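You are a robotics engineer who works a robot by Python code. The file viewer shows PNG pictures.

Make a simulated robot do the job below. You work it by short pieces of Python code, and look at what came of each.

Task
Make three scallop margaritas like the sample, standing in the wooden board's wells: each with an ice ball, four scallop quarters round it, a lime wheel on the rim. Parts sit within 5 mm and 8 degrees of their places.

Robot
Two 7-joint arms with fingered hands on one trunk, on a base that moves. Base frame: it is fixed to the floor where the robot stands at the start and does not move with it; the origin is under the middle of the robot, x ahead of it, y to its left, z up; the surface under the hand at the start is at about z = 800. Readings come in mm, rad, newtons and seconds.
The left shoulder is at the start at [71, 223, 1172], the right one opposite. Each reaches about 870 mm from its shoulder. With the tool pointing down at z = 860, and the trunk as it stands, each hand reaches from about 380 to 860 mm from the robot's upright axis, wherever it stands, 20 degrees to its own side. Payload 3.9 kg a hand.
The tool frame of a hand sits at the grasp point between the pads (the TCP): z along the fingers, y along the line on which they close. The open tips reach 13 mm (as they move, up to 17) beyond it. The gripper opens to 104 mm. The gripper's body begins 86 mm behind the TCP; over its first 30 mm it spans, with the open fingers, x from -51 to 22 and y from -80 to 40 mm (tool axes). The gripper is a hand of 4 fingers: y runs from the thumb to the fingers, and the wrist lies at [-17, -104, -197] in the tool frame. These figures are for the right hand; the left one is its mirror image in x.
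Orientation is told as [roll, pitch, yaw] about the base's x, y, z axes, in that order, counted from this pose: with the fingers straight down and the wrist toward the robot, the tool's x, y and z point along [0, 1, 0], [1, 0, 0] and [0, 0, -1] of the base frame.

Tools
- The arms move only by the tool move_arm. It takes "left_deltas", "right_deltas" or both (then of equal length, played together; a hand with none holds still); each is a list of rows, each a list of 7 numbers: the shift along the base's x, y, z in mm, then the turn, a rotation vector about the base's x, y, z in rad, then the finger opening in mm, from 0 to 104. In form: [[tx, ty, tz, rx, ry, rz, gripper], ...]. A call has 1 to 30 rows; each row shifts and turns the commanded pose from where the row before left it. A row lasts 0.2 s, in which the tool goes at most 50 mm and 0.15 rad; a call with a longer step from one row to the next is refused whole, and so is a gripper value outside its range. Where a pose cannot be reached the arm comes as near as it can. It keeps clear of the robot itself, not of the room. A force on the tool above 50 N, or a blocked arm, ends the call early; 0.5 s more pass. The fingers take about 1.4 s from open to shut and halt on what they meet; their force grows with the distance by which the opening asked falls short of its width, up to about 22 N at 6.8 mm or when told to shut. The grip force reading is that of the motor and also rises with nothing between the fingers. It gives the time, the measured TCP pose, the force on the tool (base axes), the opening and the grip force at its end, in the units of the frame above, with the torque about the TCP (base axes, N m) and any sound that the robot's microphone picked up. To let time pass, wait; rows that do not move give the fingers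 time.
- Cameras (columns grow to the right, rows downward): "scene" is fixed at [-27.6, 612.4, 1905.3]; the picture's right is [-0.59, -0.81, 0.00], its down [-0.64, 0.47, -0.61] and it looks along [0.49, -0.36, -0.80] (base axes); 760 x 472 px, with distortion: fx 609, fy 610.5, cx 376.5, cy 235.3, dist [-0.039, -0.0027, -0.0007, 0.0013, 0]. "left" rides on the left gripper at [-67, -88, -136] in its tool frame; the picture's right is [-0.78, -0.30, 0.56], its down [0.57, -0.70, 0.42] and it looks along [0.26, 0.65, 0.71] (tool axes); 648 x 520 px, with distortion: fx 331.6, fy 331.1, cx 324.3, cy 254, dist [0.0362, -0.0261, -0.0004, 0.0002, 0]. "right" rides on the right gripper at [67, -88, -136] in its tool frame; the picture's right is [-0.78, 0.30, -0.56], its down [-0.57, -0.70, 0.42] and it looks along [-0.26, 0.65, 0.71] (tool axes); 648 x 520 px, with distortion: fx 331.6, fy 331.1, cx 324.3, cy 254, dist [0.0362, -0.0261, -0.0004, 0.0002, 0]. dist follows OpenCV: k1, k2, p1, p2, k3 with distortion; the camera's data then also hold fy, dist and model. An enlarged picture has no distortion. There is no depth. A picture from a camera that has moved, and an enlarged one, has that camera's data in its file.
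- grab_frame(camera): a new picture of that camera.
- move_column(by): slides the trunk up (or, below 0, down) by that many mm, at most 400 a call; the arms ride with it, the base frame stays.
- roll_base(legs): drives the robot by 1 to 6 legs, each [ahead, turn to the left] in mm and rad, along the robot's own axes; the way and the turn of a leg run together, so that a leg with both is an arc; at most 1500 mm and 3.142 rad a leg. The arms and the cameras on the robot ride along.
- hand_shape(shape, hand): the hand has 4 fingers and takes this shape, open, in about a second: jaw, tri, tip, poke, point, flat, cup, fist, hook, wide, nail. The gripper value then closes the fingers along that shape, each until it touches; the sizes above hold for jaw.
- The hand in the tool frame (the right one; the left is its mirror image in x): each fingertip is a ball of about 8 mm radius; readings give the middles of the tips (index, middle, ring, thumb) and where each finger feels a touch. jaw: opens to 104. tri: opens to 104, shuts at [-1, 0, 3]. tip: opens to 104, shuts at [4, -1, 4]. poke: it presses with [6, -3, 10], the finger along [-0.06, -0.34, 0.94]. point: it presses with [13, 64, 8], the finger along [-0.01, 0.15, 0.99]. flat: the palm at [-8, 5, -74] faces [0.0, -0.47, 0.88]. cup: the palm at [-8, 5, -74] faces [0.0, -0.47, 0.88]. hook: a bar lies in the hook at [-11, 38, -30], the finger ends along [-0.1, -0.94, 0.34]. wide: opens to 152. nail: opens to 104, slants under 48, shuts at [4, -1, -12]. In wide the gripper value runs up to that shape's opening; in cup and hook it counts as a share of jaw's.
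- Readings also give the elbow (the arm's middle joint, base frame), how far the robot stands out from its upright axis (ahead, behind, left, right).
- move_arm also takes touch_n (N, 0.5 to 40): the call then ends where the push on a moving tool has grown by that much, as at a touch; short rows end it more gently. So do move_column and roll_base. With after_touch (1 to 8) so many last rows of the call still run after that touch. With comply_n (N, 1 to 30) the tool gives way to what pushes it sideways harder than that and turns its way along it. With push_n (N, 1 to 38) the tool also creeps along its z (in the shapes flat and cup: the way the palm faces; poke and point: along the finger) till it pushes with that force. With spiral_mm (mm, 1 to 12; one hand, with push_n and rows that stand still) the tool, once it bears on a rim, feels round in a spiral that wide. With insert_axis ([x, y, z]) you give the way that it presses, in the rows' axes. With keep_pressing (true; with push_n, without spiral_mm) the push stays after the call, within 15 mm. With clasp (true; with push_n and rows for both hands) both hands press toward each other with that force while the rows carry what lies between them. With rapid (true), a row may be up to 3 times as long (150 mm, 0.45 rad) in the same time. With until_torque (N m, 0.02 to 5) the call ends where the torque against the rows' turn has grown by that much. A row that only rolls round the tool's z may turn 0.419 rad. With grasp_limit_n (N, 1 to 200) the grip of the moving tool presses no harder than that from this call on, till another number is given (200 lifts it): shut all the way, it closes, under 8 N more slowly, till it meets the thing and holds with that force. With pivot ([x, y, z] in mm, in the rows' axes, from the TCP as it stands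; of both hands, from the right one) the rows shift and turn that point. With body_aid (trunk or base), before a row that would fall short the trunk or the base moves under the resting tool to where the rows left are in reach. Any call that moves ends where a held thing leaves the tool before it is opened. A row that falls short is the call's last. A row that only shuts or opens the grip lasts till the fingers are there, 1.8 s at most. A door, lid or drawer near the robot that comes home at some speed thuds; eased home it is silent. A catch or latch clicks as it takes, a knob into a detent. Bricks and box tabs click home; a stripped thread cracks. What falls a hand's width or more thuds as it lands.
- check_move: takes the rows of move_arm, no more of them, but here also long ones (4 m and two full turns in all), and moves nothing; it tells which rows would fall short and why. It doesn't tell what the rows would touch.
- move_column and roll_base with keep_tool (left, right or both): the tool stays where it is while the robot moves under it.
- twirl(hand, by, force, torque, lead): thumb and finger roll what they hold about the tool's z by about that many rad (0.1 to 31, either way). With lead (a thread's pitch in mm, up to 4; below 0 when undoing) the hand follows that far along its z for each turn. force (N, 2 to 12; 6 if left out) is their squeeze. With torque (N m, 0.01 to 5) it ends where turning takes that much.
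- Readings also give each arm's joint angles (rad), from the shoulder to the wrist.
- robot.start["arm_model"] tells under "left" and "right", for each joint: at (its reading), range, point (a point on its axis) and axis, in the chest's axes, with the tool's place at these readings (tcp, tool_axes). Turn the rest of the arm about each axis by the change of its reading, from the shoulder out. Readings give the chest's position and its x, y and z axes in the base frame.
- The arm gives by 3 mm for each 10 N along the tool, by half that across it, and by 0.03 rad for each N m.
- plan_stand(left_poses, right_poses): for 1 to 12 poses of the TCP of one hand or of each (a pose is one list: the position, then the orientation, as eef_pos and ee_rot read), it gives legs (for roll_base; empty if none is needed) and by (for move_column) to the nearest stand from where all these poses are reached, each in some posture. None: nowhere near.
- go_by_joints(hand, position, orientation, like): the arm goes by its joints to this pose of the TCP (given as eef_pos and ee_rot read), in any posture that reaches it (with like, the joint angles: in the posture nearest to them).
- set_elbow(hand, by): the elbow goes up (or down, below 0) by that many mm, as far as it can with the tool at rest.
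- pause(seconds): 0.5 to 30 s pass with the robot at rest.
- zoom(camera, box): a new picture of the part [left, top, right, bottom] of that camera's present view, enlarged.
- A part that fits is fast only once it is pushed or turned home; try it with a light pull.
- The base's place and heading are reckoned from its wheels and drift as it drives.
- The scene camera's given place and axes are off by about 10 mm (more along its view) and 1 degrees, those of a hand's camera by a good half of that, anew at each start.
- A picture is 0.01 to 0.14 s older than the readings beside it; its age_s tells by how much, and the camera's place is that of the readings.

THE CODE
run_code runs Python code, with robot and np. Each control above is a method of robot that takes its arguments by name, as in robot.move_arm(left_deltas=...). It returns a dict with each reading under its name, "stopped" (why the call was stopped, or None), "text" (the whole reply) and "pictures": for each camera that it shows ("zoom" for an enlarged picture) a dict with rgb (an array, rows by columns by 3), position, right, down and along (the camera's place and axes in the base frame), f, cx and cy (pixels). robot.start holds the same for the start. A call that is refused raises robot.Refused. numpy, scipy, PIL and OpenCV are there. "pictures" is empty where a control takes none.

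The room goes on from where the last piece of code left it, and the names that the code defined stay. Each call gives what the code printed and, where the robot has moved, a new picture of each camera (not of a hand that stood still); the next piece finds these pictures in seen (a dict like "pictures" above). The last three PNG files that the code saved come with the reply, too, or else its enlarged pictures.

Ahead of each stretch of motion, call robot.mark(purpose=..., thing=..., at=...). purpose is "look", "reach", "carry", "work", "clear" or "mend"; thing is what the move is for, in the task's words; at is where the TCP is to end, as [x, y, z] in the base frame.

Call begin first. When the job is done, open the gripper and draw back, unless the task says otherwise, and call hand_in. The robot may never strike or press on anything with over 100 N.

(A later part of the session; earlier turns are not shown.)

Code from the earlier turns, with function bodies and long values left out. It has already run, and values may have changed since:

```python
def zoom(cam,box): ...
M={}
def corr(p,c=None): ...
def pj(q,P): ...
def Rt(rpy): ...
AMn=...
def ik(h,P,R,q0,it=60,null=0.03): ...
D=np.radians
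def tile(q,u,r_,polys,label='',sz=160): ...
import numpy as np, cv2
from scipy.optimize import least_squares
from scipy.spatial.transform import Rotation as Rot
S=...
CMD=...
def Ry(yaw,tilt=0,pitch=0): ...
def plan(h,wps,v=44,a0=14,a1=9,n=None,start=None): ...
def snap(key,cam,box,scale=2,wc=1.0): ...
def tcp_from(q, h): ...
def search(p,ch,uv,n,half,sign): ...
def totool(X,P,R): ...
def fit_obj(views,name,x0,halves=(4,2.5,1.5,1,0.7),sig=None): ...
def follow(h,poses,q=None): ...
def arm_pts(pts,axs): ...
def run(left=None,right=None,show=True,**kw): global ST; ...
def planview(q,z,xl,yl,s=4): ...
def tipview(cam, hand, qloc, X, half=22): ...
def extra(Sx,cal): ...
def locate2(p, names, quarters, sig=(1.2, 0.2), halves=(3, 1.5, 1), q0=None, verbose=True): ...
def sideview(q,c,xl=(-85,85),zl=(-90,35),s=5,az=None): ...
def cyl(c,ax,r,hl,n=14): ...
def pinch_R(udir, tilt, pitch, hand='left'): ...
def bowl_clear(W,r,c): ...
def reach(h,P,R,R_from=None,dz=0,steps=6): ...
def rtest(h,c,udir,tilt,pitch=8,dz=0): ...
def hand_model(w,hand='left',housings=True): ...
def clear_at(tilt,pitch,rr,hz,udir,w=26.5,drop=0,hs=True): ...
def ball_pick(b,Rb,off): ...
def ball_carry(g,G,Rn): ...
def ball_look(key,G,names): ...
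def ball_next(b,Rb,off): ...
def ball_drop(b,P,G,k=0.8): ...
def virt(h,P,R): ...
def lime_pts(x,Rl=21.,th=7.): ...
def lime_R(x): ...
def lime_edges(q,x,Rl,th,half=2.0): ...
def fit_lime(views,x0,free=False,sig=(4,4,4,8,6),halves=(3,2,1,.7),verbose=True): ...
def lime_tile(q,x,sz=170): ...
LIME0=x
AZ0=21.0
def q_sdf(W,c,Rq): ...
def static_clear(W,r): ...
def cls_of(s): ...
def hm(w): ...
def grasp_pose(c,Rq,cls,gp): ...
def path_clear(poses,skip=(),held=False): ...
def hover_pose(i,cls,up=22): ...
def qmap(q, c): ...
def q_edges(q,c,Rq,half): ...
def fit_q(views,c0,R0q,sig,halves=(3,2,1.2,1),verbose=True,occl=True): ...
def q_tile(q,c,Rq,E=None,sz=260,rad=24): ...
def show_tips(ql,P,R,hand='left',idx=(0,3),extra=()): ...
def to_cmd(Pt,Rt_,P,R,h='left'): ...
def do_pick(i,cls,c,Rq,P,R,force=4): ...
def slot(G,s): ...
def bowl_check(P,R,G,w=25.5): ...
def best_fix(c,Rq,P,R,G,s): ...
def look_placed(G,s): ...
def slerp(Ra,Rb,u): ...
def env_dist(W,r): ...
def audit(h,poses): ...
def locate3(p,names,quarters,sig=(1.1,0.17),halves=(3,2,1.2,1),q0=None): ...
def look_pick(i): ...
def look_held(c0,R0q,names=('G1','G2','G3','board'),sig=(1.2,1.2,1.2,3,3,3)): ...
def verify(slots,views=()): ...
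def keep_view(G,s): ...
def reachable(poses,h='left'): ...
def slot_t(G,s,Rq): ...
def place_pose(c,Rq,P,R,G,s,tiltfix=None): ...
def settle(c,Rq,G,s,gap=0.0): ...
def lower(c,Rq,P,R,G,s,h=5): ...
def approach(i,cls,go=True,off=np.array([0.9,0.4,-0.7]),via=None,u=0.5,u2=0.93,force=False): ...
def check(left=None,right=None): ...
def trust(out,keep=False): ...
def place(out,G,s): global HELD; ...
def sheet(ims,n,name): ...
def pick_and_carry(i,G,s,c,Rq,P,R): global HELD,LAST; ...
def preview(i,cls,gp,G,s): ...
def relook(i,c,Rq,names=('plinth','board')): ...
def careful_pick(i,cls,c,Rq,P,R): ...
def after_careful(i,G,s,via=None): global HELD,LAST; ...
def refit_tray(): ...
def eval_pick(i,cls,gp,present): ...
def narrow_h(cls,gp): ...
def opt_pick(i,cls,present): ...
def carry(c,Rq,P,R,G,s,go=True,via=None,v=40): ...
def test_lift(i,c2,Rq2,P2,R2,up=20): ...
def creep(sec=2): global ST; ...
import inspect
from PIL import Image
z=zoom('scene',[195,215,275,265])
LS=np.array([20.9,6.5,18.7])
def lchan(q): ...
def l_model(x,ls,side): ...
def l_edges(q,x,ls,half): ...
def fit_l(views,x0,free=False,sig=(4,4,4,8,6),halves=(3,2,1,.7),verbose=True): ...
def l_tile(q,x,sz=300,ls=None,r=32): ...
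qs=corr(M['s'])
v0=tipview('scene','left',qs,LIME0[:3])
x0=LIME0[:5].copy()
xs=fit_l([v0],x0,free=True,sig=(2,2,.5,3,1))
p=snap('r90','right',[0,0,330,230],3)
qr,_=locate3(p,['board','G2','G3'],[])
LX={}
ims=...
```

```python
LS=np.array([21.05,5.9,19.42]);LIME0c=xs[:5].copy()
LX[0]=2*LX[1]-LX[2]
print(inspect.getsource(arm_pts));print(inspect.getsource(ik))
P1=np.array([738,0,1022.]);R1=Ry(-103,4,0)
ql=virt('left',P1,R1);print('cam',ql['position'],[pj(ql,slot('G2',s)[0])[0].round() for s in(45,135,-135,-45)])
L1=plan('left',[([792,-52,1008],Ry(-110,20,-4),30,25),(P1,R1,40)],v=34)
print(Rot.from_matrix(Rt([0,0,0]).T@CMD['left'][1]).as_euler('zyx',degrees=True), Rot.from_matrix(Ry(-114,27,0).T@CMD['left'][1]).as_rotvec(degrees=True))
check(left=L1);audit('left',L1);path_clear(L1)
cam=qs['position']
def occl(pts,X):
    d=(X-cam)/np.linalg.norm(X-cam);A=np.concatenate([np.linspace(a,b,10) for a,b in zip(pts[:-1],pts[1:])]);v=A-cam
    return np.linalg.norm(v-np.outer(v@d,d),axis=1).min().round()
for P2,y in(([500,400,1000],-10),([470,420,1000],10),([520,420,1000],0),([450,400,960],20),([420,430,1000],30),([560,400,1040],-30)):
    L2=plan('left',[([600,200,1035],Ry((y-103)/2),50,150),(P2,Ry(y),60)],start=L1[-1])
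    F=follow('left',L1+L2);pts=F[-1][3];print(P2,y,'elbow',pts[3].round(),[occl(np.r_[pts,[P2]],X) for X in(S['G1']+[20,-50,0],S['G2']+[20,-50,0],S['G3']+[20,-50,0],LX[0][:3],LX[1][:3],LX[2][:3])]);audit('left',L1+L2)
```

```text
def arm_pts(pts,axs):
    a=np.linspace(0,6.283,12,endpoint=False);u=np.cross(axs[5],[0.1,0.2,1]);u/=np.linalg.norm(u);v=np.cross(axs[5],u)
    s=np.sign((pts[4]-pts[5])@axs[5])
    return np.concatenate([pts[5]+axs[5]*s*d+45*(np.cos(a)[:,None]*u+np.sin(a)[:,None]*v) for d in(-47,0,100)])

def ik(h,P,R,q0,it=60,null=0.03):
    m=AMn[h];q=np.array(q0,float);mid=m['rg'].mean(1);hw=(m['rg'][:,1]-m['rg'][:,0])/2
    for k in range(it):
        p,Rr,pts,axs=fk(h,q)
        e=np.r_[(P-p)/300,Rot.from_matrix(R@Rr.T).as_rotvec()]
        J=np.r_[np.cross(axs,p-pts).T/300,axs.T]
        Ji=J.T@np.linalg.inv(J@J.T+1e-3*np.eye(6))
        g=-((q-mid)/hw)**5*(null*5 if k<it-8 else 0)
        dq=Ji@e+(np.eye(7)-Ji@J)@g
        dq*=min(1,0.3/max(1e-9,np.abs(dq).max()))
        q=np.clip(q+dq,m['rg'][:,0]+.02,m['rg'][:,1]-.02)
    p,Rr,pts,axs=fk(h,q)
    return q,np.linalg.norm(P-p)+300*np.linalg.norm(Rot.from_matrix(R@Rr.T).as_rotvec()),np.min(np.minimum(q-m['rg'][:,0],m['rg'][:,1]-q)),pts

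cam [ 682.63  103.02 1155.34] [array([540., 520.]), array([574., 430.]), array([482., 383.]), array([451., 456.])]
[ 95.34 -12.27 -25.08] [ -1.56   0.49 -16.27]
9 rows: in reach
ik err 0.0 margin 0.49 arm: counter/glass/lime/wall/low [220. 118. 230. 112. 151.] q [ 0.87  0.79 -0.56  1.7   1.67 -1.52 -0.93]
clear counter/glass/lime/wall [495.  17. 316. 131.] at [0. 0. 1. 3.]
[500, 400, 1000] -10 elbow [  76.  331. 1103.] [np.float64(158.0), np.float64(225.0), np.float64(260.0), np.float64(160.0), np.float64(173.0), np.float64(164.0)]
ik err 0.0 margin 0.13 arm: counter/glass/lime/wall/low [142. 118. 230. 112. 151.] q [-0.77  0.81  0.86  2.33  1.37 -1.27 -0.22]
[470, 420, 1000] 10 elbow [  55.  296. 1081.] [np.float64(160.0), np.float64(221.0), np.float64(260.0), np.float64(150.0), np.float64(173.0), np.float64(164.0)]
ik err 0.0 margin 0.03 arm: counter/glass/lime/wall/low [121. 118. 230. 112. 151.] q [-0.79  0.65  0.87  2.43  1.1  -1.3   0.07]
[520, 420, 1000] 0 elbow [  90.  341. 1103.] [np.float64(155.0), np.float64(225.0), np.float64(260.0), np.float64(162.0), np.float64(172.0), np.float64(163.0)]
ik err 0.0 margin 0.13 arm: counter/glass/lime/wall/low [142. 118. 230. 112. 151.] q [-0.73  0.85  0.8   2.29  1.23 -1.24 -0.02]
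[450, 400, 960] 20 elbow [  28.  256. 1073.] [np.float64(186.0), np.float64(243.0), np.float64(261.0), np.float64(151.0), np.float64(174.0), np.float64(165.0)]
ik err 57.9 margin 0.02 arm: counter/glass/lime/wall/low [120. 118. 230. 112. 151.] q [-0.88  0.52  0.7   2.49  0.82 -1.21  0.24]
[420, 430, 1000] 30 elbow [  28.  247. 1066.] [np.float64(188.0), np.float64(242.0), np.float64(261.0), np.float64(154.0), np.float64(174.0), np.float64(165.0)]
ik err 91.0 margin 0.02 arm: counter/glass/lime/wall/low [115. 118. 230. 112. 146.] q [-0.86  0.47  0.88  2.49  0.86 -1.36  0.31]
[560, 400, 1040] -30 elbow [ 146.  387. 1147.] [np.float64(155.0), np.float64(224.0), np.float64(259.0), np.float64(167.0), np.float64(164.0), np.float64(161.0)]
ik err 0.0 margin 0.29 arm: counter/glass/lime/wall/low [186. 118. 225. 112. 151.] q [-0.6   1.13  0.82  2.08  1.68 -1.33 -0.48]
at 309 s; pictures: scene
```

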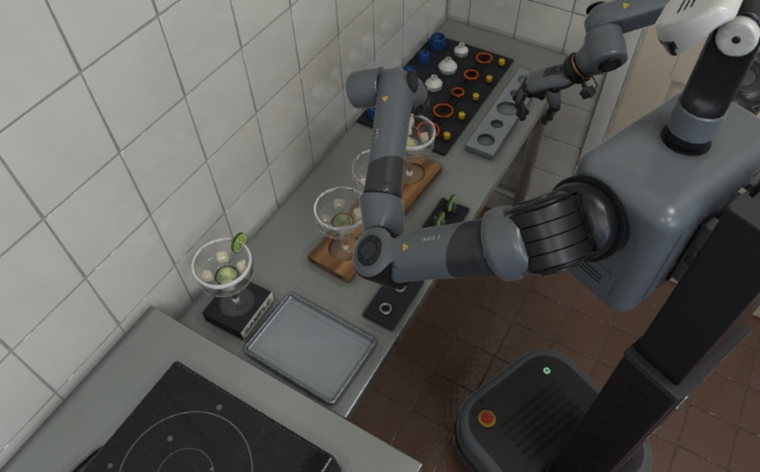

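```python
P1=np.array([735,15,1022.]);R1=Ry(-92,0,0)
L1=plan('left',[([793,-55,1010],Rot.from_rotvec(Rot.from_matrix(R1@CMD['left'][1].T).as_rotvec()*0.15).as_matrix()@CMD['left'][1],28,25),(P1,R1,40)],v=34)
ql=virt('left',P1,R1);print('cam',ql['position'],[pj(ql,slot('G2',s)[0])[0].round() for s in(45,135,-135,-45)])
ok=check(left=L1);audit('left',L1);path_clear(L1)
if ok:
    robot.mark(purpose='clear',thing='scallop quarters in the glasses',at=P1.tolist())
    r=run(left=L1)
```

```text
cam [ 670.47  105.23 1160.4 ] [array([471., 514.]), array([521., 444.]), array([449., 384.]), array([406., 443.])]
8 rows: in reach
ik err 0.0 margin 0.50 arm: counter/glass/lime/wall/low [220. 121. 230. 122. 152.] q [ 0.81  0.82 -0.51  1.75  1.62 -1.5  -0.74]
clear counter/glass/lime/wall [492.  23. 320. 140.] at [7. 0. 0. 7.]
left pos [ 736.4   14.5 1021.8] off [ 1.4 -0.5 -0.2] deg [1.09 0.02 0.1 ] F [0.2, 0.1, -0.4] grip 39.0 0.0 elbow [467.0, 282.4, 1114.1]
at 311 s; pictures: scene, left
```

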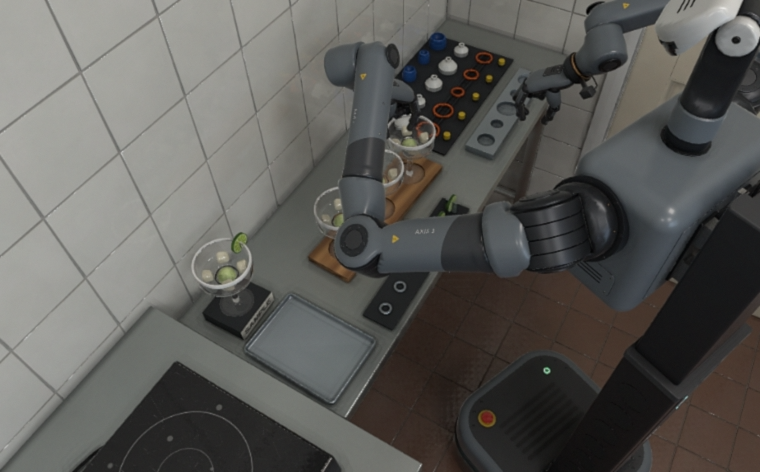

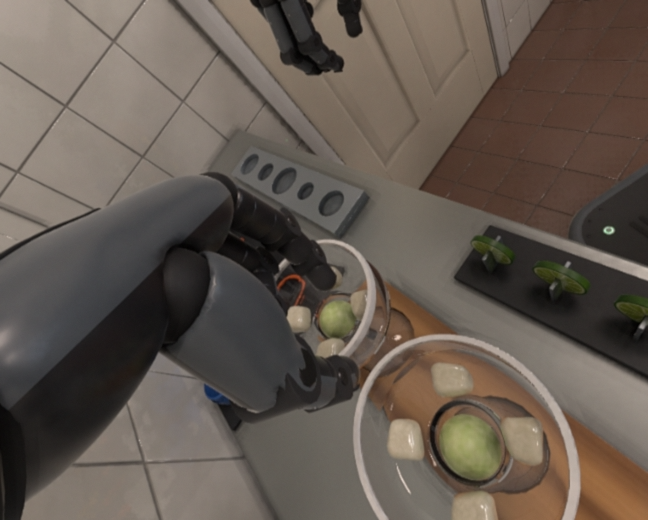

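```python
p=snap('l91','left',[280,190,648,520],3)
ql,_=locate3(p,['board','G2','G3'],[])
ims=[];LV2={}
for s_ in(135,-135,-45):
    c0,R0q=slot('G2',s_);v=tipview('left','left',ql,c0);LV2[('G2',s_)]=v
    print(s_,end=' ');c,Rq,E=fit_q([v],c0,R0q,[3,3,.4,1,1,8]);ims.append(q_tile(v,c,Rq,E[0],300))
LVl={}
for i in(2,1,0):
    v=tipview('left','left',ql,LX[i][:3]);LVl[i]=v
    x=fit_l([v],LX[i],sig=(2,2,.4,5,3));ims.append(l_tile(v,x))
sheet(ims,3,'b.png')
print(LX)
```

```text
locate left [ 0.72  0.45 -0.5   0.16 -0.1  -0.02] sd [0.17 0.25 0.42] n 96 med 0.05 quarters 0 med nan
135 quarter d [ 0.31 -1.17  0.04 -0.56  0.47 -3.27] n [53] med 0.28
-135 quarter d [-0.79 -0.41 -0.23 -1.47  0.04 -2.76] n [53] med 0.13
-45 quarter d [ 0.87 -1.2   0.05  0.06  0.14 -2.85] n [53] med 0.14
lime [622.51 -55.39 835.58 -67.01   0.15] [(157, 0.05)]
lime [599.33   0.12 835.99 -67.03   0.04] [(161, 0.03)]
lime [576.16  55.4  835.99 -67.23   0.01] [(79, 0.03)]
{1: array([599.14,   0.45, 835.95, -67.67,  -0.39]), 2: array([622.48, -54.74, 835.86, -67.25,  -0.19]), 0: array([575.8 ,  55.64, 836.03, -68.1 ,  -0.59])}
at 311 s; pictures: b.png
```

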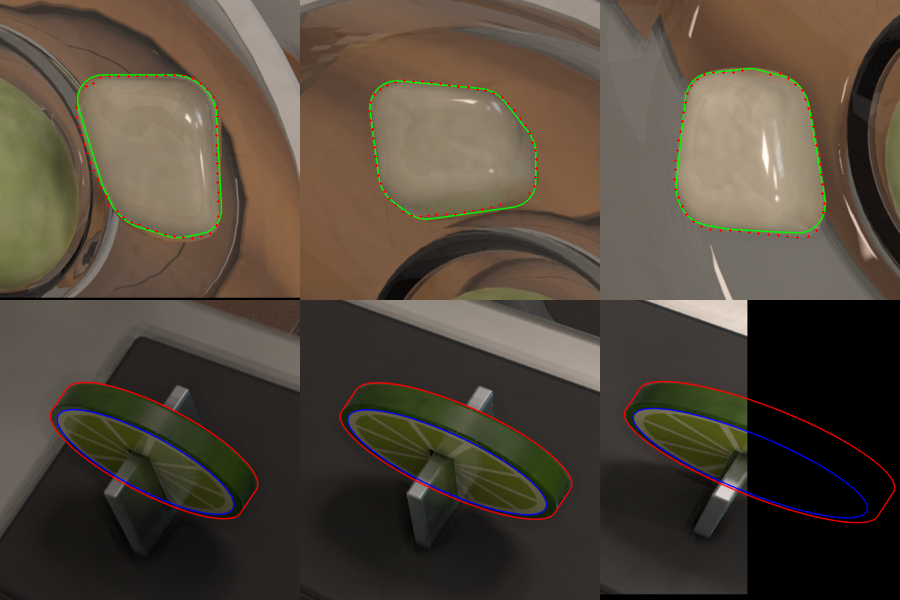

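```python
LX={0:np.array([576.1,55.45,835.95,-67.1,0]),1:np.array([599.3,0.2,835.95,-67.1,0]),2:np.array([622.5,-55.1,835.9,-67.1,0])}
PL=np.array([-0.8,0,3+15.])   # lime centre in the tool frame
def lime_grasp(x): R=Ry(x[3]+90);return x[:3]-R@PL,R
def lime_goal(G,az=AZ0-90): return np.r_[S[G][:2]+54.5*np.array([np.cos(D(az)),np.sin(D(az))]),S[G][2]-5.2,az,0]
Pg,Rg=lime_grasp(LX[0]);print(Pg)
Lp=plan('left',[([640,200,1040],Ry(-60),50,150),([545,400,1030],Ry(-25),60)])
Rp=plan('right',[([580,10,925],Ry(23),30,60),(Pg+[0,0,22],Rg,30)],v=40,a0=9,a1=7)
print(len(Lp),len(Rp));check(left=Lp,right=Rp);audit('left',Lp);path_clear(Lp);audit('right',Rp)
FL=follow('left',Lp+[Lp[-1]]*5);FR=follow('right',Rp)
seg=lambda pts,P:np.concatenate([np.linspace(a,b,10) for a,b in zip(np.r_[pts[2:],[P]][:-1],np.r_[pts[2:],[P]][1:])])
print([round(np.linalg.norm(seg(a[3],(Lp+[Lp[-1]]*5)[i][0])[:,None]-seg(b[3],Rp[i][0])[None],axis=2).min()) for i,(a,b) in enumerate(zip(FL,FR))])
for G_ in('G1','G2','G3'):
    Pp,Rpp=lime_grasp(lime_goal(G_));path=Rp+plan('right',[(Pg+[0,0,140],Rg,6,60),(Pp+[0,0,35],Rpp,6,10),(Pp,Rpp,6)],start=Rp[-1]);print(G_,Pp,end=' ');audit('right',path)
    pts=follow('right',path)[-1][3];print('  elbow',pts[3].round(),'occl',occl(np.r_[pts[:6]],lime_goal(G_)[:3]),reachable([(Pp,Rpp,30)],'right'))
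```

```text
[575.79  56.19 853.95]
14 14
14 rows: in reach
ik err 0.0 margin 0.30 arm: counter/glass/lime/wall/low [155. 161. 221. 125. 191.] q [-0.59  1.    0.83  2.15  1.56 -1.38 -0.41]
clear counter/glass/lime/wall [150.  55. 118. 143.] at [13.  0. 10.  0.]
ik err 0.0 margin 0.20 arm: counter/glass/lime/wall/low [448. 166. 378. 372. 149.] q [ 1.59  0.31 -1.67  1.74 -2.33  1.12 -1.5 ]
[318, 320, 325, 327, 326, 326, 326, 327, 331, 340, 353, 364, 370, 370]
G1 [698.15 154.7  969.31] ik err 0.0 margin 0.20 arm: counter/glass/lime/wall/low [434. 162. 317. 224. 149.] q [ 1.75  0.09 -1.57  1.08 -1.92  1.   -1.97]
  elbow [ 536. -216. 1273.] occl 142.0 25.0
G2 [743.41  27.81 969.27] ik err 0.0 margin 0.20 arm: counter/glass/lime/wall/low [448. 162. 378. 235. 149.] q [ 1.69  0.48 -1.62  1.39 -1.94  0.9  -2.04]
  elbow [ 552. -329. 1288.] occl 157.0 ok
G3 [788.07 -99.34 969.24] ik err 0.0 margin 0.20 arm: counter/glass/lime/wall/low [448. 162. 378. 252. 149.] q [ 1.61  0.81 -1.65  1.49 -1.85  0.77 -2.29]
  elbow [ 530. -425. 1290.] occl 170.0 ok
at 311 s; pictures: scene
```

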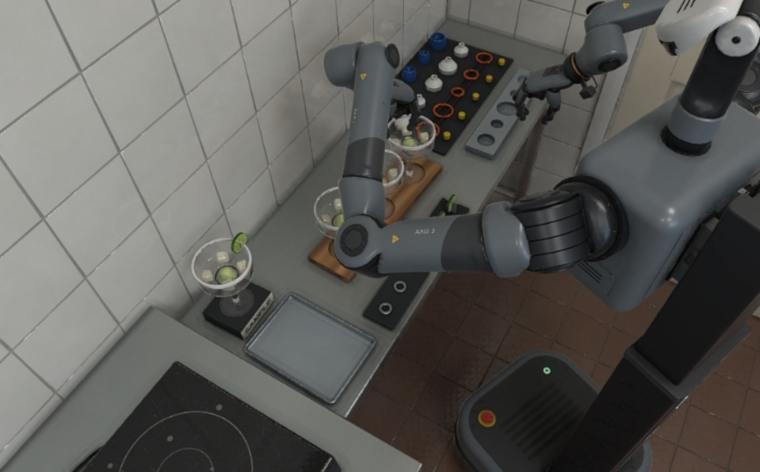

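```python
Pp,Rpp=lime_grasp(lime_goal('G1'))
path=Rp+plan('right',[(Pg+[0,0,140],Rg,6,60),(Pp+[0,0,35],Rpp,6,10),(Pp,Rpp,6)],start=Rp[-1])
check(left=Lp,right=path)
print(AMn['right']['rg'])
```

```text
25 rows: in reach
[[-1.15  2.97]
 [-0.4   2.57]
 [-2.57  2.57]
 [ 0.03  2.51]
 [-2.86  2.86]
 [-2.01  2.01]
 [-3.    3.  ]]
at 311 s; pictures: scene
```

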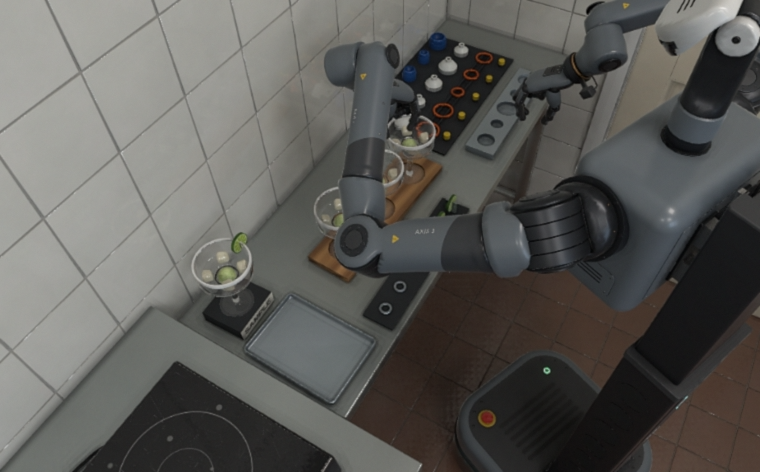

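```python
Rp=plan('right',[([580,20,925],Ry(23),26,60),(Pg+[0,0,20],Rg,26)],v=40,a0=9,a1=7)
robot.mark(purpose='reach',thing='lime wheel',at=Pg.round(1).tolist())
r=run(left=Lp,right=Rp)
print(r['right_fingertips'],r['chest position'])
```

```text
left pos [ 545.1  398.6 1028.8] off [ 0.1 -1.4 -1.2] deg [ 0.11  0.77 -0.04] F [0.2, 0.5, -0.2] grip 59.9 0.1 elbow [145.9, 361.6, 1091.0]
right pos [575.   57.5 873.5] off [-0.79  1.31 -0.45] deg [-0.15  0.06 -0.15] F [-0.3, -0.1, 1.0] grip 27.6 0.1 elbow [553.0, -293.5, 1235.5]
[[8.9, 21.0, 4.4], [-11.6, 20.7, 4.8], [-29.9, -6.4, -54.2], [-0.2, -22.0, 2.3]] [171.7, -99.8, 1228.8]
at 314 s; pictures: scene, right, left
```

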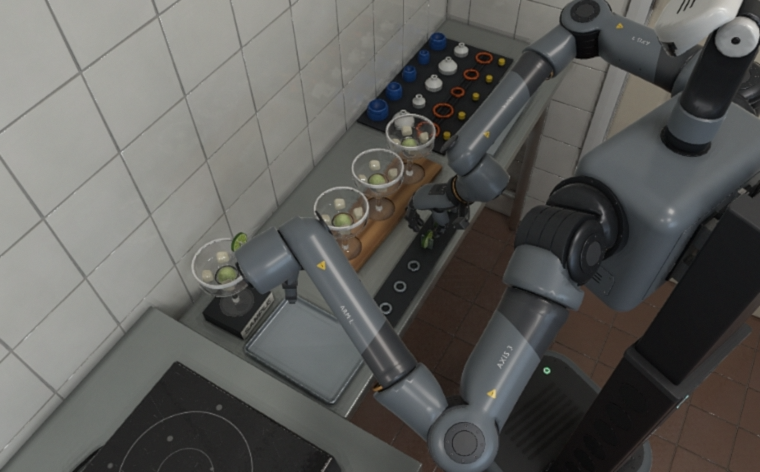

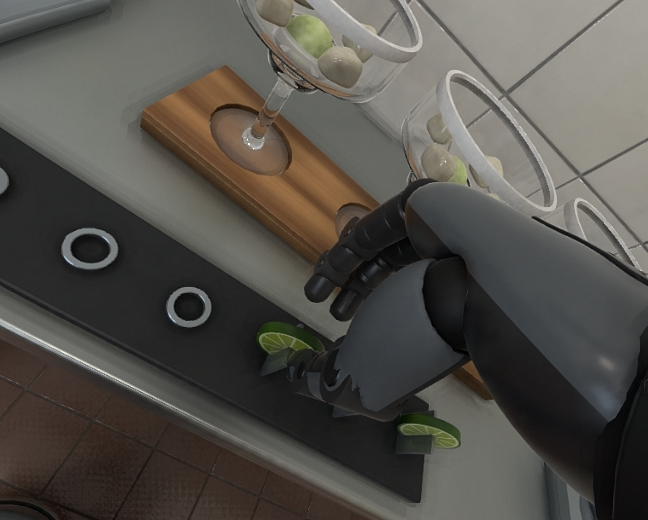

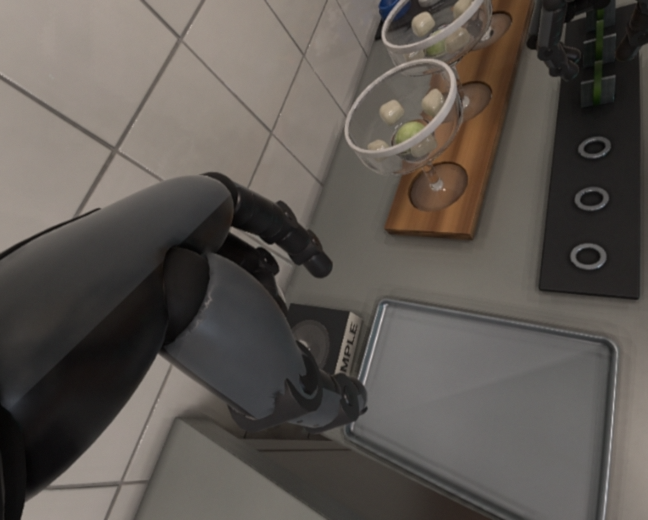

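```python
p=snap('r92','right',[120,0,600,470],3)
qr,_=locate3(p,['board','G1','G2'],[])
P,R=tcp_from(qr,'right');print('tcp',P,P-CMD['right'][0],Rot.from_matrix(R@CMD['right'][1].T).as_rotvec(degrees=True))
pl=snap('l92','left',[320,0,648,260],3);qL,_=locate3(pl,['board','G1','G2'],[])
ps=snap('s92','scene',[290,100,460,290],5)
ims=[]
for i in(0,2):
    v=tipview('right','right',qr,LX[i][:3]);x=fit_l([v],LX[i],sig=(2,2,2,3,2));ims.append(l_tile(v,x));print(' in tool',totool(x[:3],P,R))
v=tipview('left','right',qL,LX[0][:3]);ims.append(l_tile(v,LX[0]));sheet(ims,3,'a.png')
for G_ in('G1','G2','G3'): print(S[G_],end=' ');fit_obj([corr(ps)],G_,S[G_],sig=[3,3,.1])
show_tips(qr,P,R,'right',(0,1,3),extra=(('left',qL),))
```

```text
locate right [ 0.76  0.64 -0.4  -0.    0.06  0.1 ] sd [0.19 0.17 0.08] n 157 med 0.04 quarters 0 med nan
tcp [575.71  57.71 872.95] [-0.08  1.53 -1.  ] [-0.11  0.12  0.07]
locate left [ 0.4  -0.32 -0.51  0.08  0.2  -0.08] sd [0.32 0.24 0.41] n 173 med 0.05 quarters 0 med nan
lime [576.93  55.64 833.71 -66.84  -0.19] [(106, 0.07)]
 in tool [-2.35  0.42 39.24]
lime [623.12 -55.74 835.22 -67.32   0.14] [(147, 0.06)]
 in tool [-122.92   -0.52   37.85]
[678.91 204.83 956.51] fit G1 [678.86 204.83 956.51] [(89, np.float64(0.05))]
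[724.17  77.95 956.47] fit G2 [724.1   77.96 956.48] [(100, np.float64(0.05))]
[768.83 -49.21 956.44] fit G3 [767.52 -47.97 958.18] [(98, np.float64(0.08))]
at 314 s; pictures: a.png, b.png
```

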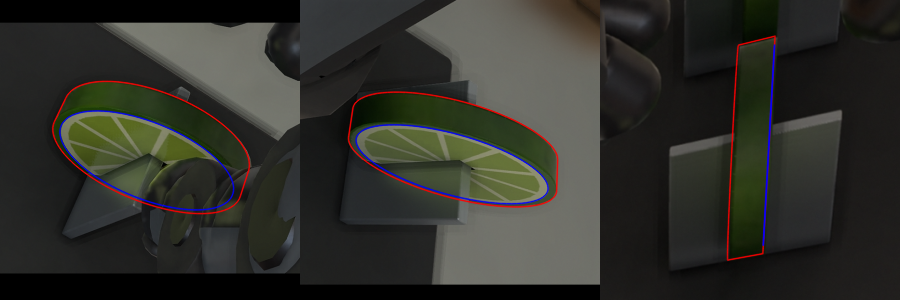

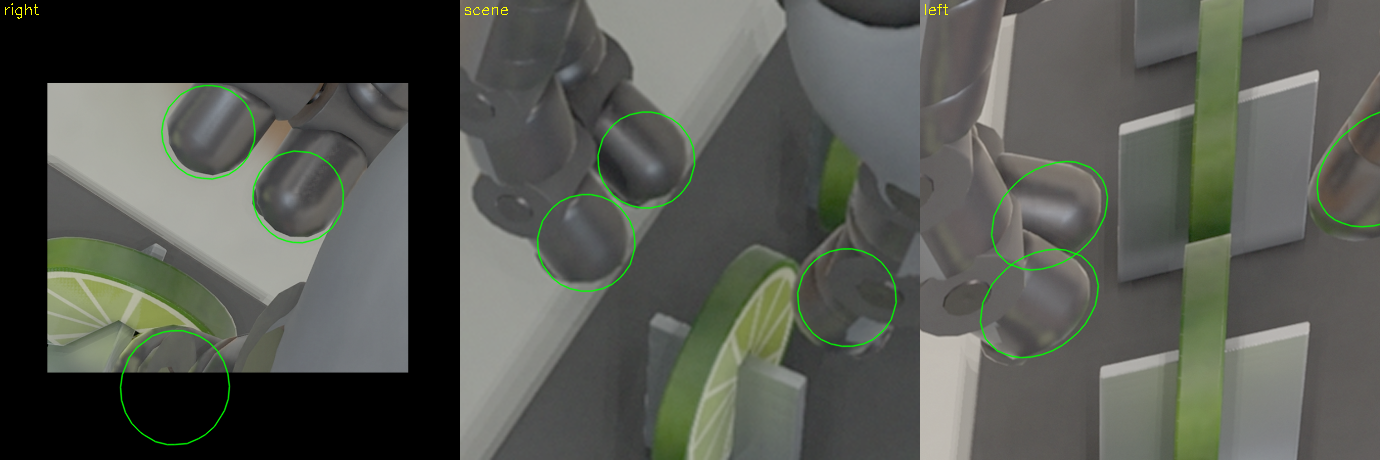

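```python
Pc,Rc=to_cmd(Pg,Rg,P,R,'right');print(Pc,Rot.from_matrix(Rc@CMD['right'][1].T).as_rotvec(degrees=True))
Rp=plan('right',[(Pc,Rc,18)],v=9,a0=6,a1=4);print(len(Rp))
robot.mark(purpose='reach',thing='lime wheel',at=Pg.round(1).tolist())
r=run(right=Rp,touch_n=3)
print(r['right_fingertips'],r.get('right_touch'))
p=snap('r93','right',[120,0,600,470],3)
qr,_=locate3(p,['board','G1','G2'],[])
P,R=tcp_from(qr,'right');print('tcp',P,P-Pg,Rot.from_matrix(R@Rg.T).as_rotvec(degrees=True),'lime in tool',totool(LX[0][:3],P,R))
show_tips(qr,P,R,'right',(0,1,3),extra=(('left',qL),))
```

```text
[575.87  54.66 854.95] [ 0.11 -0.12 -0.07]
4
right pos [572.8  56.3 853.6] off [-3.07  1.64 -1.35] deg [-0.24  0.13 -0.09] F [-0.9, 0.2, -0.8] grip 18.5 0.0 elbow [550.9, -292.0, 1221.8]
[[7.9, 18.3, 3.8], [-11.0, 15.5, 3.3], [-29.9, -6.4, -54.2], [-0.2, -15.4, 1.9]] None
locate right [ 0.26  0.11 -0.68 -0.07  0.15  0.05] sd [0.2  0.19 0.08] n 133 med 0.03 quarters 0 med nan
tcp [574.18  55.55 853.76] [-1.6  -0.63 -0.19] [-0.08  0.14 -0.03] lime in tool [-0.83  1.78 17.8 ]
at 315 s; pictures: scene, right, b.png
```

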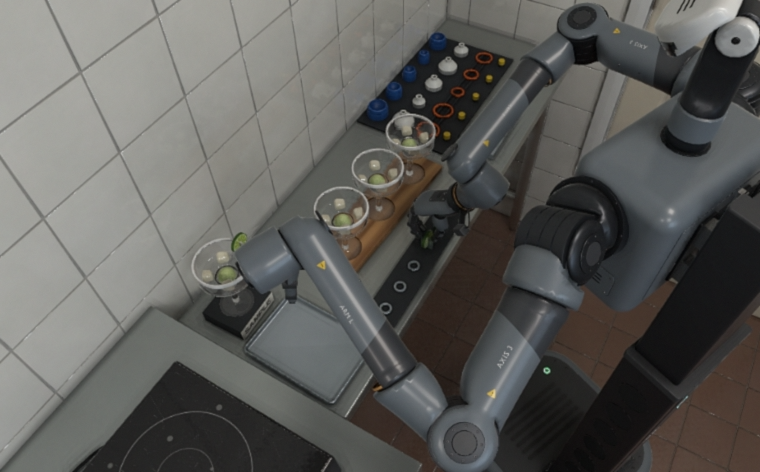

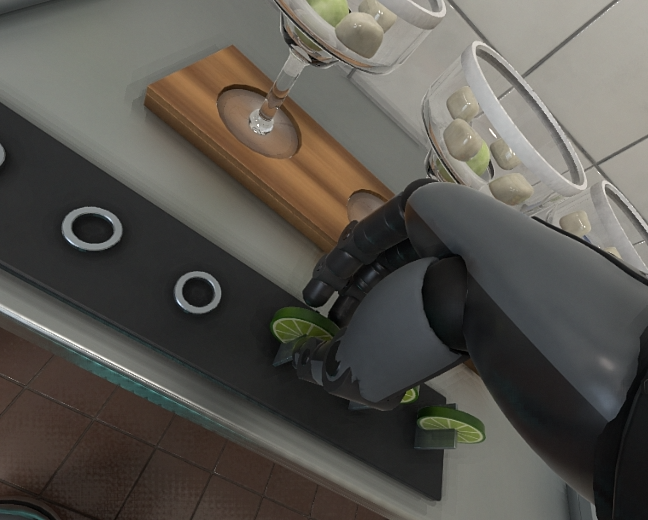

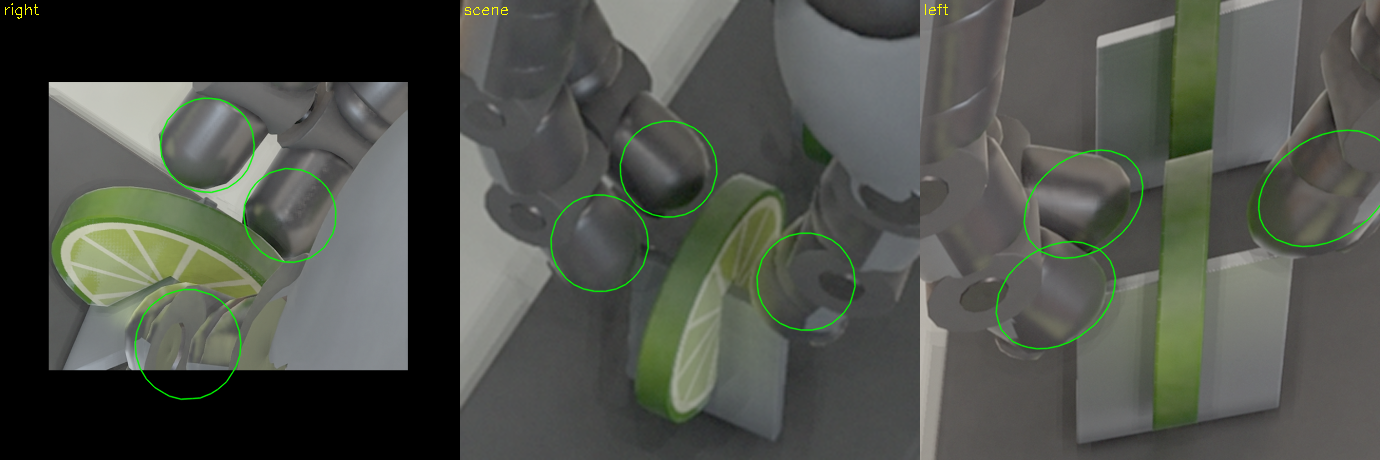

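```python
Pc,Rc,_=CMD['right']
r=run(right=[(Pc,Rc,10),(Pc,Rc,1),(Pc,Rc,1)],grasp_limit_n=6)
print(r['right_fingertips'],r.get('right_touch'))
p=snap('r94','right',[120,0,600,470],3)
qr,_=locate3(p,['board','G1','G2'],[])
P,R=tcp_from(qr,'right')
def lime_views(c,qr,qL=None,scene=True):
    vs=[tipview('right','right',qr,c)]
    if scene: vs.append(tipview('scene','right',qs,c))
    if qL is not None: vs.append(tipview('left','right',qL,c))
    return vs
vs=lime_views(LX[0][:3],qr,qL);x=fit_l(vs,LX[0],sig=(2,2,2,5,5));print('tcp',P,'lime in tool',totool(x[:3],P,R))
for v in vs: v['rgb']=np.clip((v['rgb']/255.)**0.6*255,0,255).astype(np.uint8)
sheet([l_tile(v,x,440) for v in vs],3,'b.png')
```

```text
right pos [572.5  56.3 853.9] off [-3.37  1.64 -1.05] deg [-0.26  0.18 -0.09] F [-0.5, 0.2, 0.0] grip 1.0 5.6 elbow [551.2, -289.9, 1224.0]
[[7.8, 8.0, 3.9], [-11.7, 7.6, 4.4], [-29.6, -6.7, -57.0], [-0.1, -10.1, 3.4]] [[8.2, 1.7, 4.4], [-10.8, 2.0, 3.5], None, [-0.4, -5.1, 5.4]]
locate right [ 0.2   0.1  -0.59 -0.06  0.15  0.06] sd [0.2  0.19 0.08] n 134 med 0.03 quarters 0 med nan
lime [574.8   54.54 834.92 -66.91  -1.09] [(86, 0.14), (98, 0.19), (64, 0.18)]
tcp [573.91  55.55 854.06] lime in tool [-1.27  0.49 19.14]
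at 317 s; pictures: scene, right, b.png
```

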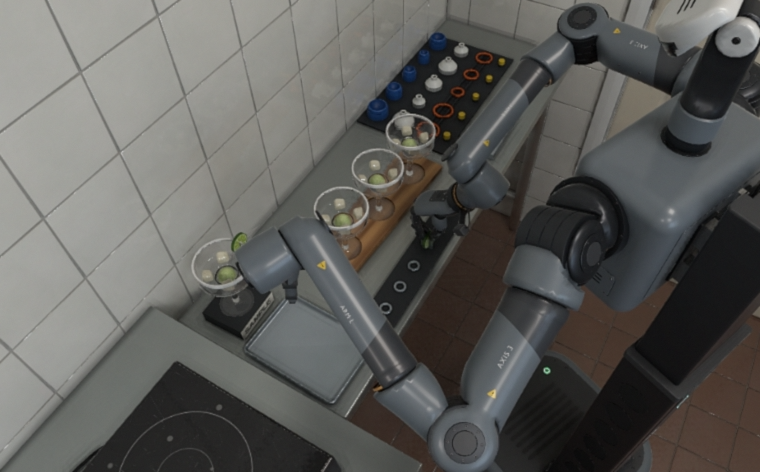

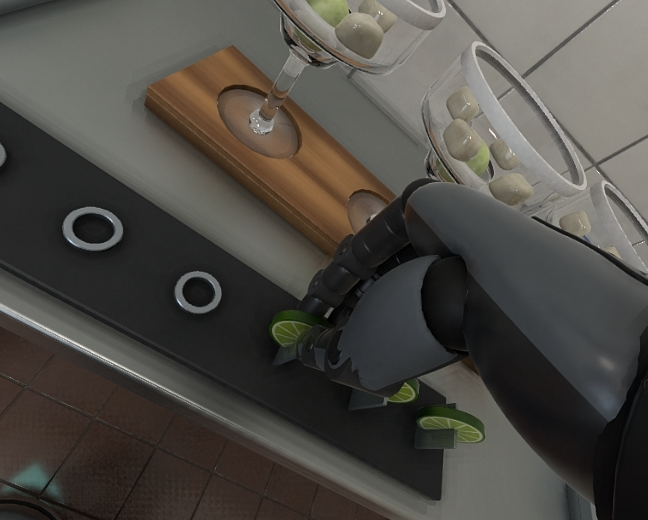

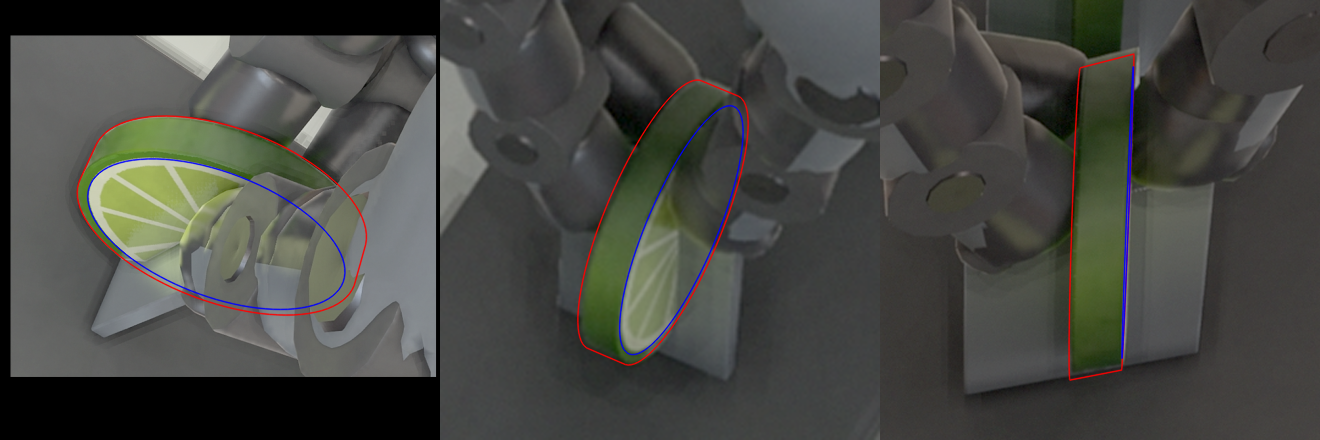

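```python
PLh=np.array([-1.0,0.5,18.6])
def carry_lime(G_,PLh,hov=33):
    Pc,Rc,g=CMD['right'];goal=lime_goal(G_);Rp_=Ry(goal[3]+90);Pp=goal[:3]-Rp_@PLh
    up=[(Pc+[0,0,z],Rc,g) for z in(3,10,21,36)]
    d=Pp-Pc;d[2]=0;top=Pp[2]+hov+9
    rest=plan('right',[(np.r_[(Pc+0.1*d)[:2],top+3],Rp_,g,70),(np.r_[(Pp-0.1*d)[:2],top],Rp_,g,15),(Pp+[0,0,hov],Rp_,g)],start=up[-1],v=38,a0=40,a1=7)
    path=up+rest
    # clearance of lime and hand to the bowls
    H=np.r_[[[-1+19*np.cos(a),0,18.6+19*np.sin(a),3.5] for a in np.linspace(0,6.28,16)],[[x,y,z,10] for x in(9,-12) for y,z in((11,4),(25,2),(45,-25),(50,-60))],[[0,-11,3,9],[0,-25,0,10],[0,-45,-30,14]]]
    cl=[]
    for a,b in zip(path,path[1:]):
        for u in(0,.5,1):
            W=H[:,:3]@a[1].T+a[0]+(b[0]-a[0])*u
            cl.append(min((np.hypot(np.maximum(np.hypot(*(W[:,:2]-S[g_][:2]).T)-56,0),np.maximum(np.abs(W[:,2]-S[g_][2]+25)-25,0))-H[:,3]).min() for g_ in('G1','G2','G3')))
    print('rows',len(path),'clear',np.round(cl[::3]),'end',round(cl[-1],1),'steps',np.round([np.linalg.norm(b[0]-a[0]) for a,b in zip(path,path[1:])]))
    return path,Pp,Rp_
path,Pp,Rp_=carry_lime('G1',PLh);ok=check(right=path);audit('right',path)
```

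```text
rows 14 clear [33. 33. 33. 33. 33. 34. 48. 48. 36. 23. 18. 13.  8.] end 5.4 steps [ 7. 11. 15. 20. 35. 35. 35. 35. 30. 24. 17. 11.  4.]
14 rows: in reach
ik err 0.0 margin 0.48 arm: counter/glass/lime/wall/low [445. 151. 332. 226. 131.] q [ 1.79  0.13 -1.53  1.11 -1.88  1.04 -2.  ]
at 317 s; pictures: scene
```

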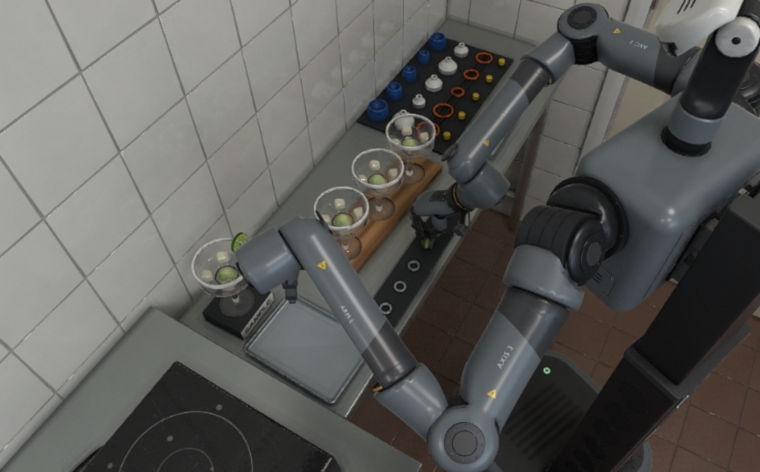

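```python
robot.mark(purpose='carry',thing='lime wheel',at=Pp.round(1).tolist())
r=run(right=path)
print(r['right_fingertips'],r.get('right_touch'))
```

```text
right pos [ 696.7  154.4 1000.5] off [-0.91 -0.31 -2.41] deg [0.05 0.02 0.2 ] F [-0.3, 0.7, 0.7] grip 1.5 5.9 elbow [537.6, -227.9, 1272.1]
[[7.8, 8.0, 3.9], [-10.5, 8.7, 4.3], [-30.1, -5.1, -63.3], [-0.1, -10.1, 3.4]] [[6.9, 1.9, 3.0], [-10.2, 2.1, 4.1], None, [-0.3, -3.0, 4.2]]
at 320 s; pictures: scene, right
```

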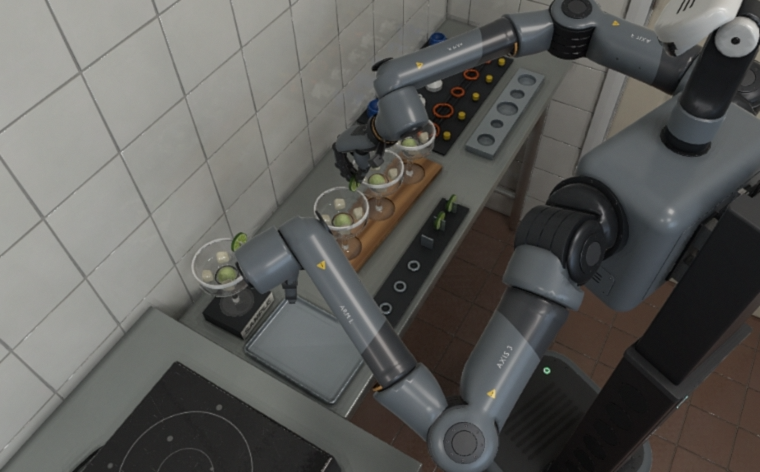

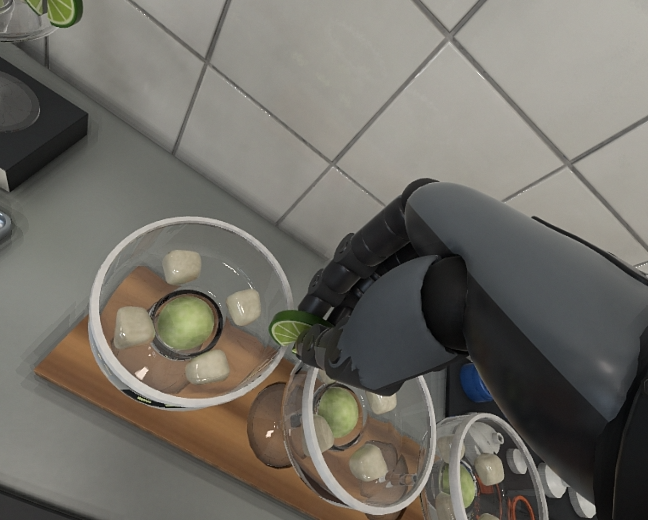

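```python
def slit_pts(x,side,roll=0):
    pts=np.array([[-4,-20.6],[-1.9,-17.5],[-1.9,5.2],[1.9,5.2],[1.9,-17.5],[4,-20.6]]);c,s=np.cos(D(roll)),np.sin(D(roll));pts=pts@np.array([[c,s],[-s,c]])
    return np.c_[pts[:,0],np.full(6,side*LS[1]/2),pts[:,1]]@lime_R(x).T+x[:3]
def rim_pts(G_,r,az0,dz=0): a=np.radians(az0+np.linspace(-40,40,41));return S[G_]+np.c_[r*np.cos(a),r*np.sin(a),np.full(41,dz)]
def l_tile2(q,x,G_=None,sz=440,r=34,g=0.6,lines=True):
    u=pj(q,x[:3]-[0,0,6])[0];ppm=q['f']/((x[:3]-q['position'])@q['along']);side=np.sign((q['position']-x[:3])@lime_R(x)[:,1]);uv=pj(q,l_model(x,LS,side))
    polys=[(cv2.convexHull(uv[:180].astype(np.float32))[:,0],(255,0,0)),(pj(q,slit_pts(x,side)),(0,255,255))]
    if G_: polys.append((pj(q,np.r_[rim_pts(G_,56.04,x[3]),rim_pts(G_,52.78,x[3])[::-1]]),(255,255,0)))
    return tile({**q,'rgb':np.clip((q['rgb']/255.)**g*255,0,255).astype(np.uint8)},u,int(r*ppm),polys if lines else [],q['cam'],sz)
def rel(x,G_):
    d=x[:3]-S[G_];az=np.degrees(np.arctan2(d[1],d[0]));return 'r %.2f az %.1f dz %.2f yaw-az %.1f lean %.1f'%(np.hypot(*d[:2]),az,d[2],x[3]-az,x[4])
def look_lime(key,G_,names,box,PLh,useL=True):
    p=snap(key,'right',box,3);qr,_=locate3(p,names,[]);P,R=tcp_from(qr,'right')
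    print('tcp',P,'true-cmd',P-CMD['right'][0],Rot.from_matrix(R@CMD['right'][1].T).as_rotvec(degrees=True))
    c=P+R@PLh;yaw=np.degrees(np.arctan2(R[1,1],R[0,1]));vs=lime_views(c,qr,qL if useL else None);x0=np.r_[c,yaw-90,0]
    for v in vs:
        x=fit_l([v],x0,sig=(1,1,1,3,3),halves=(2,1,.7),verbose=False);print('  ',v['cam'],rel(x,G_),'tool',totool(x[:3],P,R))
    x=fit_l(vs,x0,sig=(2,2,2,5,5),halves=(2,1,.7));print(rel(x,G_),'tool',totool(x[:3],P,R))
    sheet([l_tile2(v,x,G_) for v in vs],3,'b.png');return qr,P,R,x,vs
qr,P,R,x,vs=look_lime('r95','G1',['board','G1','G2'],[20,200,460,520],PLh)
```

```text
locate right [ 0.7   0.21 -1.   -0.01  0.11  0.14] sd [0.08 0.1  0.11] n 180 med 0.06 quarters 0 med nan
tcp [ 697.25  155.04 1000.67] true-cmd [-0.37  0.33 -2.24] [-0.01  0.09  0.33]
   right r 54.55 az -68.3 dz 23.54 yaw-az -0.2 lean -1.1 tool [-1.5   1.4  20.62]
   scene r 54.69 az -69.5 dz 25.37 yaw-az 0.7 lean -0.8 tool [-1.63  0.29 18.79]
   left r 61.95 az -65.6 dz 21.43 yaw-az -3.0 lean -1.6 tool [-8.81  4.37 22.71]
lime [696.92 154.55 983.73 -68.25  -0.5 ] [(85, 0.06), (103, 0.2), (106, 0.15)]
r 53.41 az -70.3 dz 27.22 yaw-az 2.0 lean -0.5 tool [-0.34 -0.46 16.94]
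at 320 s; pictures: b.png
```

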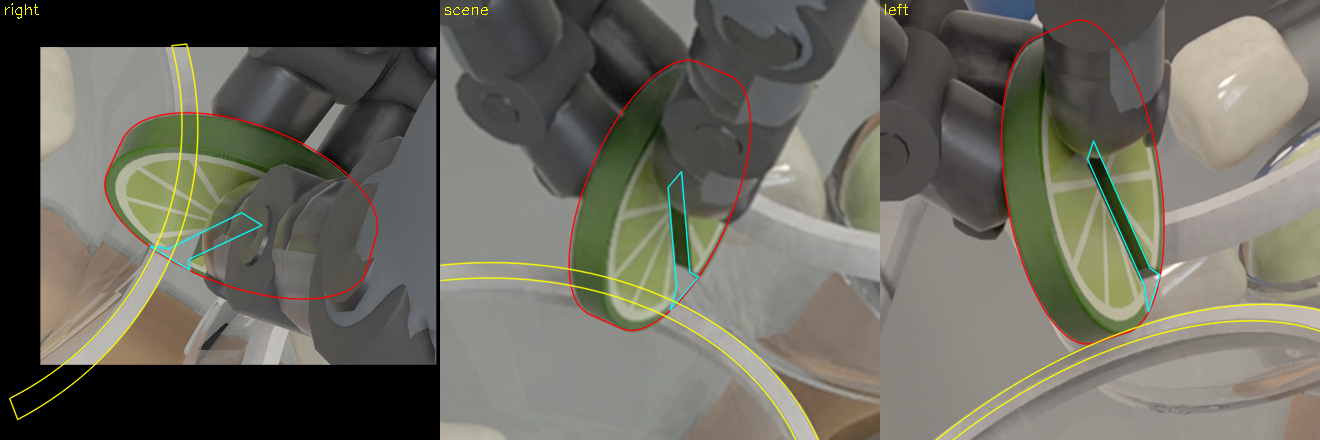

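```python
def show_fit(vs,x,G_,sz=460):
    ims=[]
    for q in vs:
        i,m,n,ppm,sd=l_edges(q,x,LS,1.0);u=pj(q,x[:3])[0];r_=int(25*ppm);uv=pj(q,l_model(x,LS,sd))
        im=tile({**q,'rgb':np.clip((q['rgb']/255.)**0.6*255,0,255).astype(np.uint8)},u,r_,[],q['cam'],sz);s=sz/2/r_
        T=lambda h:((h-[int(u[0])-r_,int(u[1])-r_]+.5)*s-.5)
        for a,b in zip(T(uv[i]),T(m)):
            cv2.circle(im,tuple((a*16).astype(int)),14,(255,0,0),-1,cv2.LINE_AA,4);cv2.circle(im,tuple((b*16).astype(int)),14,(0,0,255),-1,cv2.LINE_AA,4)
        ims.append(im)
    sheet(ims,3,'a.png')
show_fit(vs,x,'G1')
xf=fit_l(vs,x,free=True,sig=(2,2,2,5,5),halves=(1,.7,.5));print(rel(xf,'G1'))
for pair in([0,1],[0,2],[1,2]):
    xf=fit_l([vs[k] for k in pair],x,sig=(2,2,2,5,5),halves=(1,.7,.5));print(pair,rel(xf,'G1'),totool(xf[:3],P,R))
```

```text
lime [696.8  154.78 983.46 -68.42  -1.32  20.63   5.56  19.06] [(86, 0.06), (103, 0.22), (108, 0.06)]
r 53.16 az -70.3 dz 26.95 yaw-az 1.9 lean -1.3
lime [696.96 154.39 983.42 -68.95  -0.49] [(85, 0.08), (103, 0.11)]
[0, 1] r 53.58 az -70.3 dz 26.90 yaw-az 1.4 lean -0.5 [-0.5  -0.48 17.25]
lime [696.96 154.58 983.78 -68.27  -0.54] [(85, 0.04), (104, 0.11)]
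[0, 2] r 53.40 az -70.2 dz 27.26 yaw-az 2.0 lean -0.5 [-0.33 -0.41 16.89]
lime [696.43 154.94 984.24 -67.85  -0.71] [(102, 0.15), (107, 0.1)]
[1, 2] r 52.88 az -70.6 dz 27.73 yaw-az 2.8 lean -0.7 [ 0.2  -0.77 16.43]
at 320 s; pictures: a.png
```

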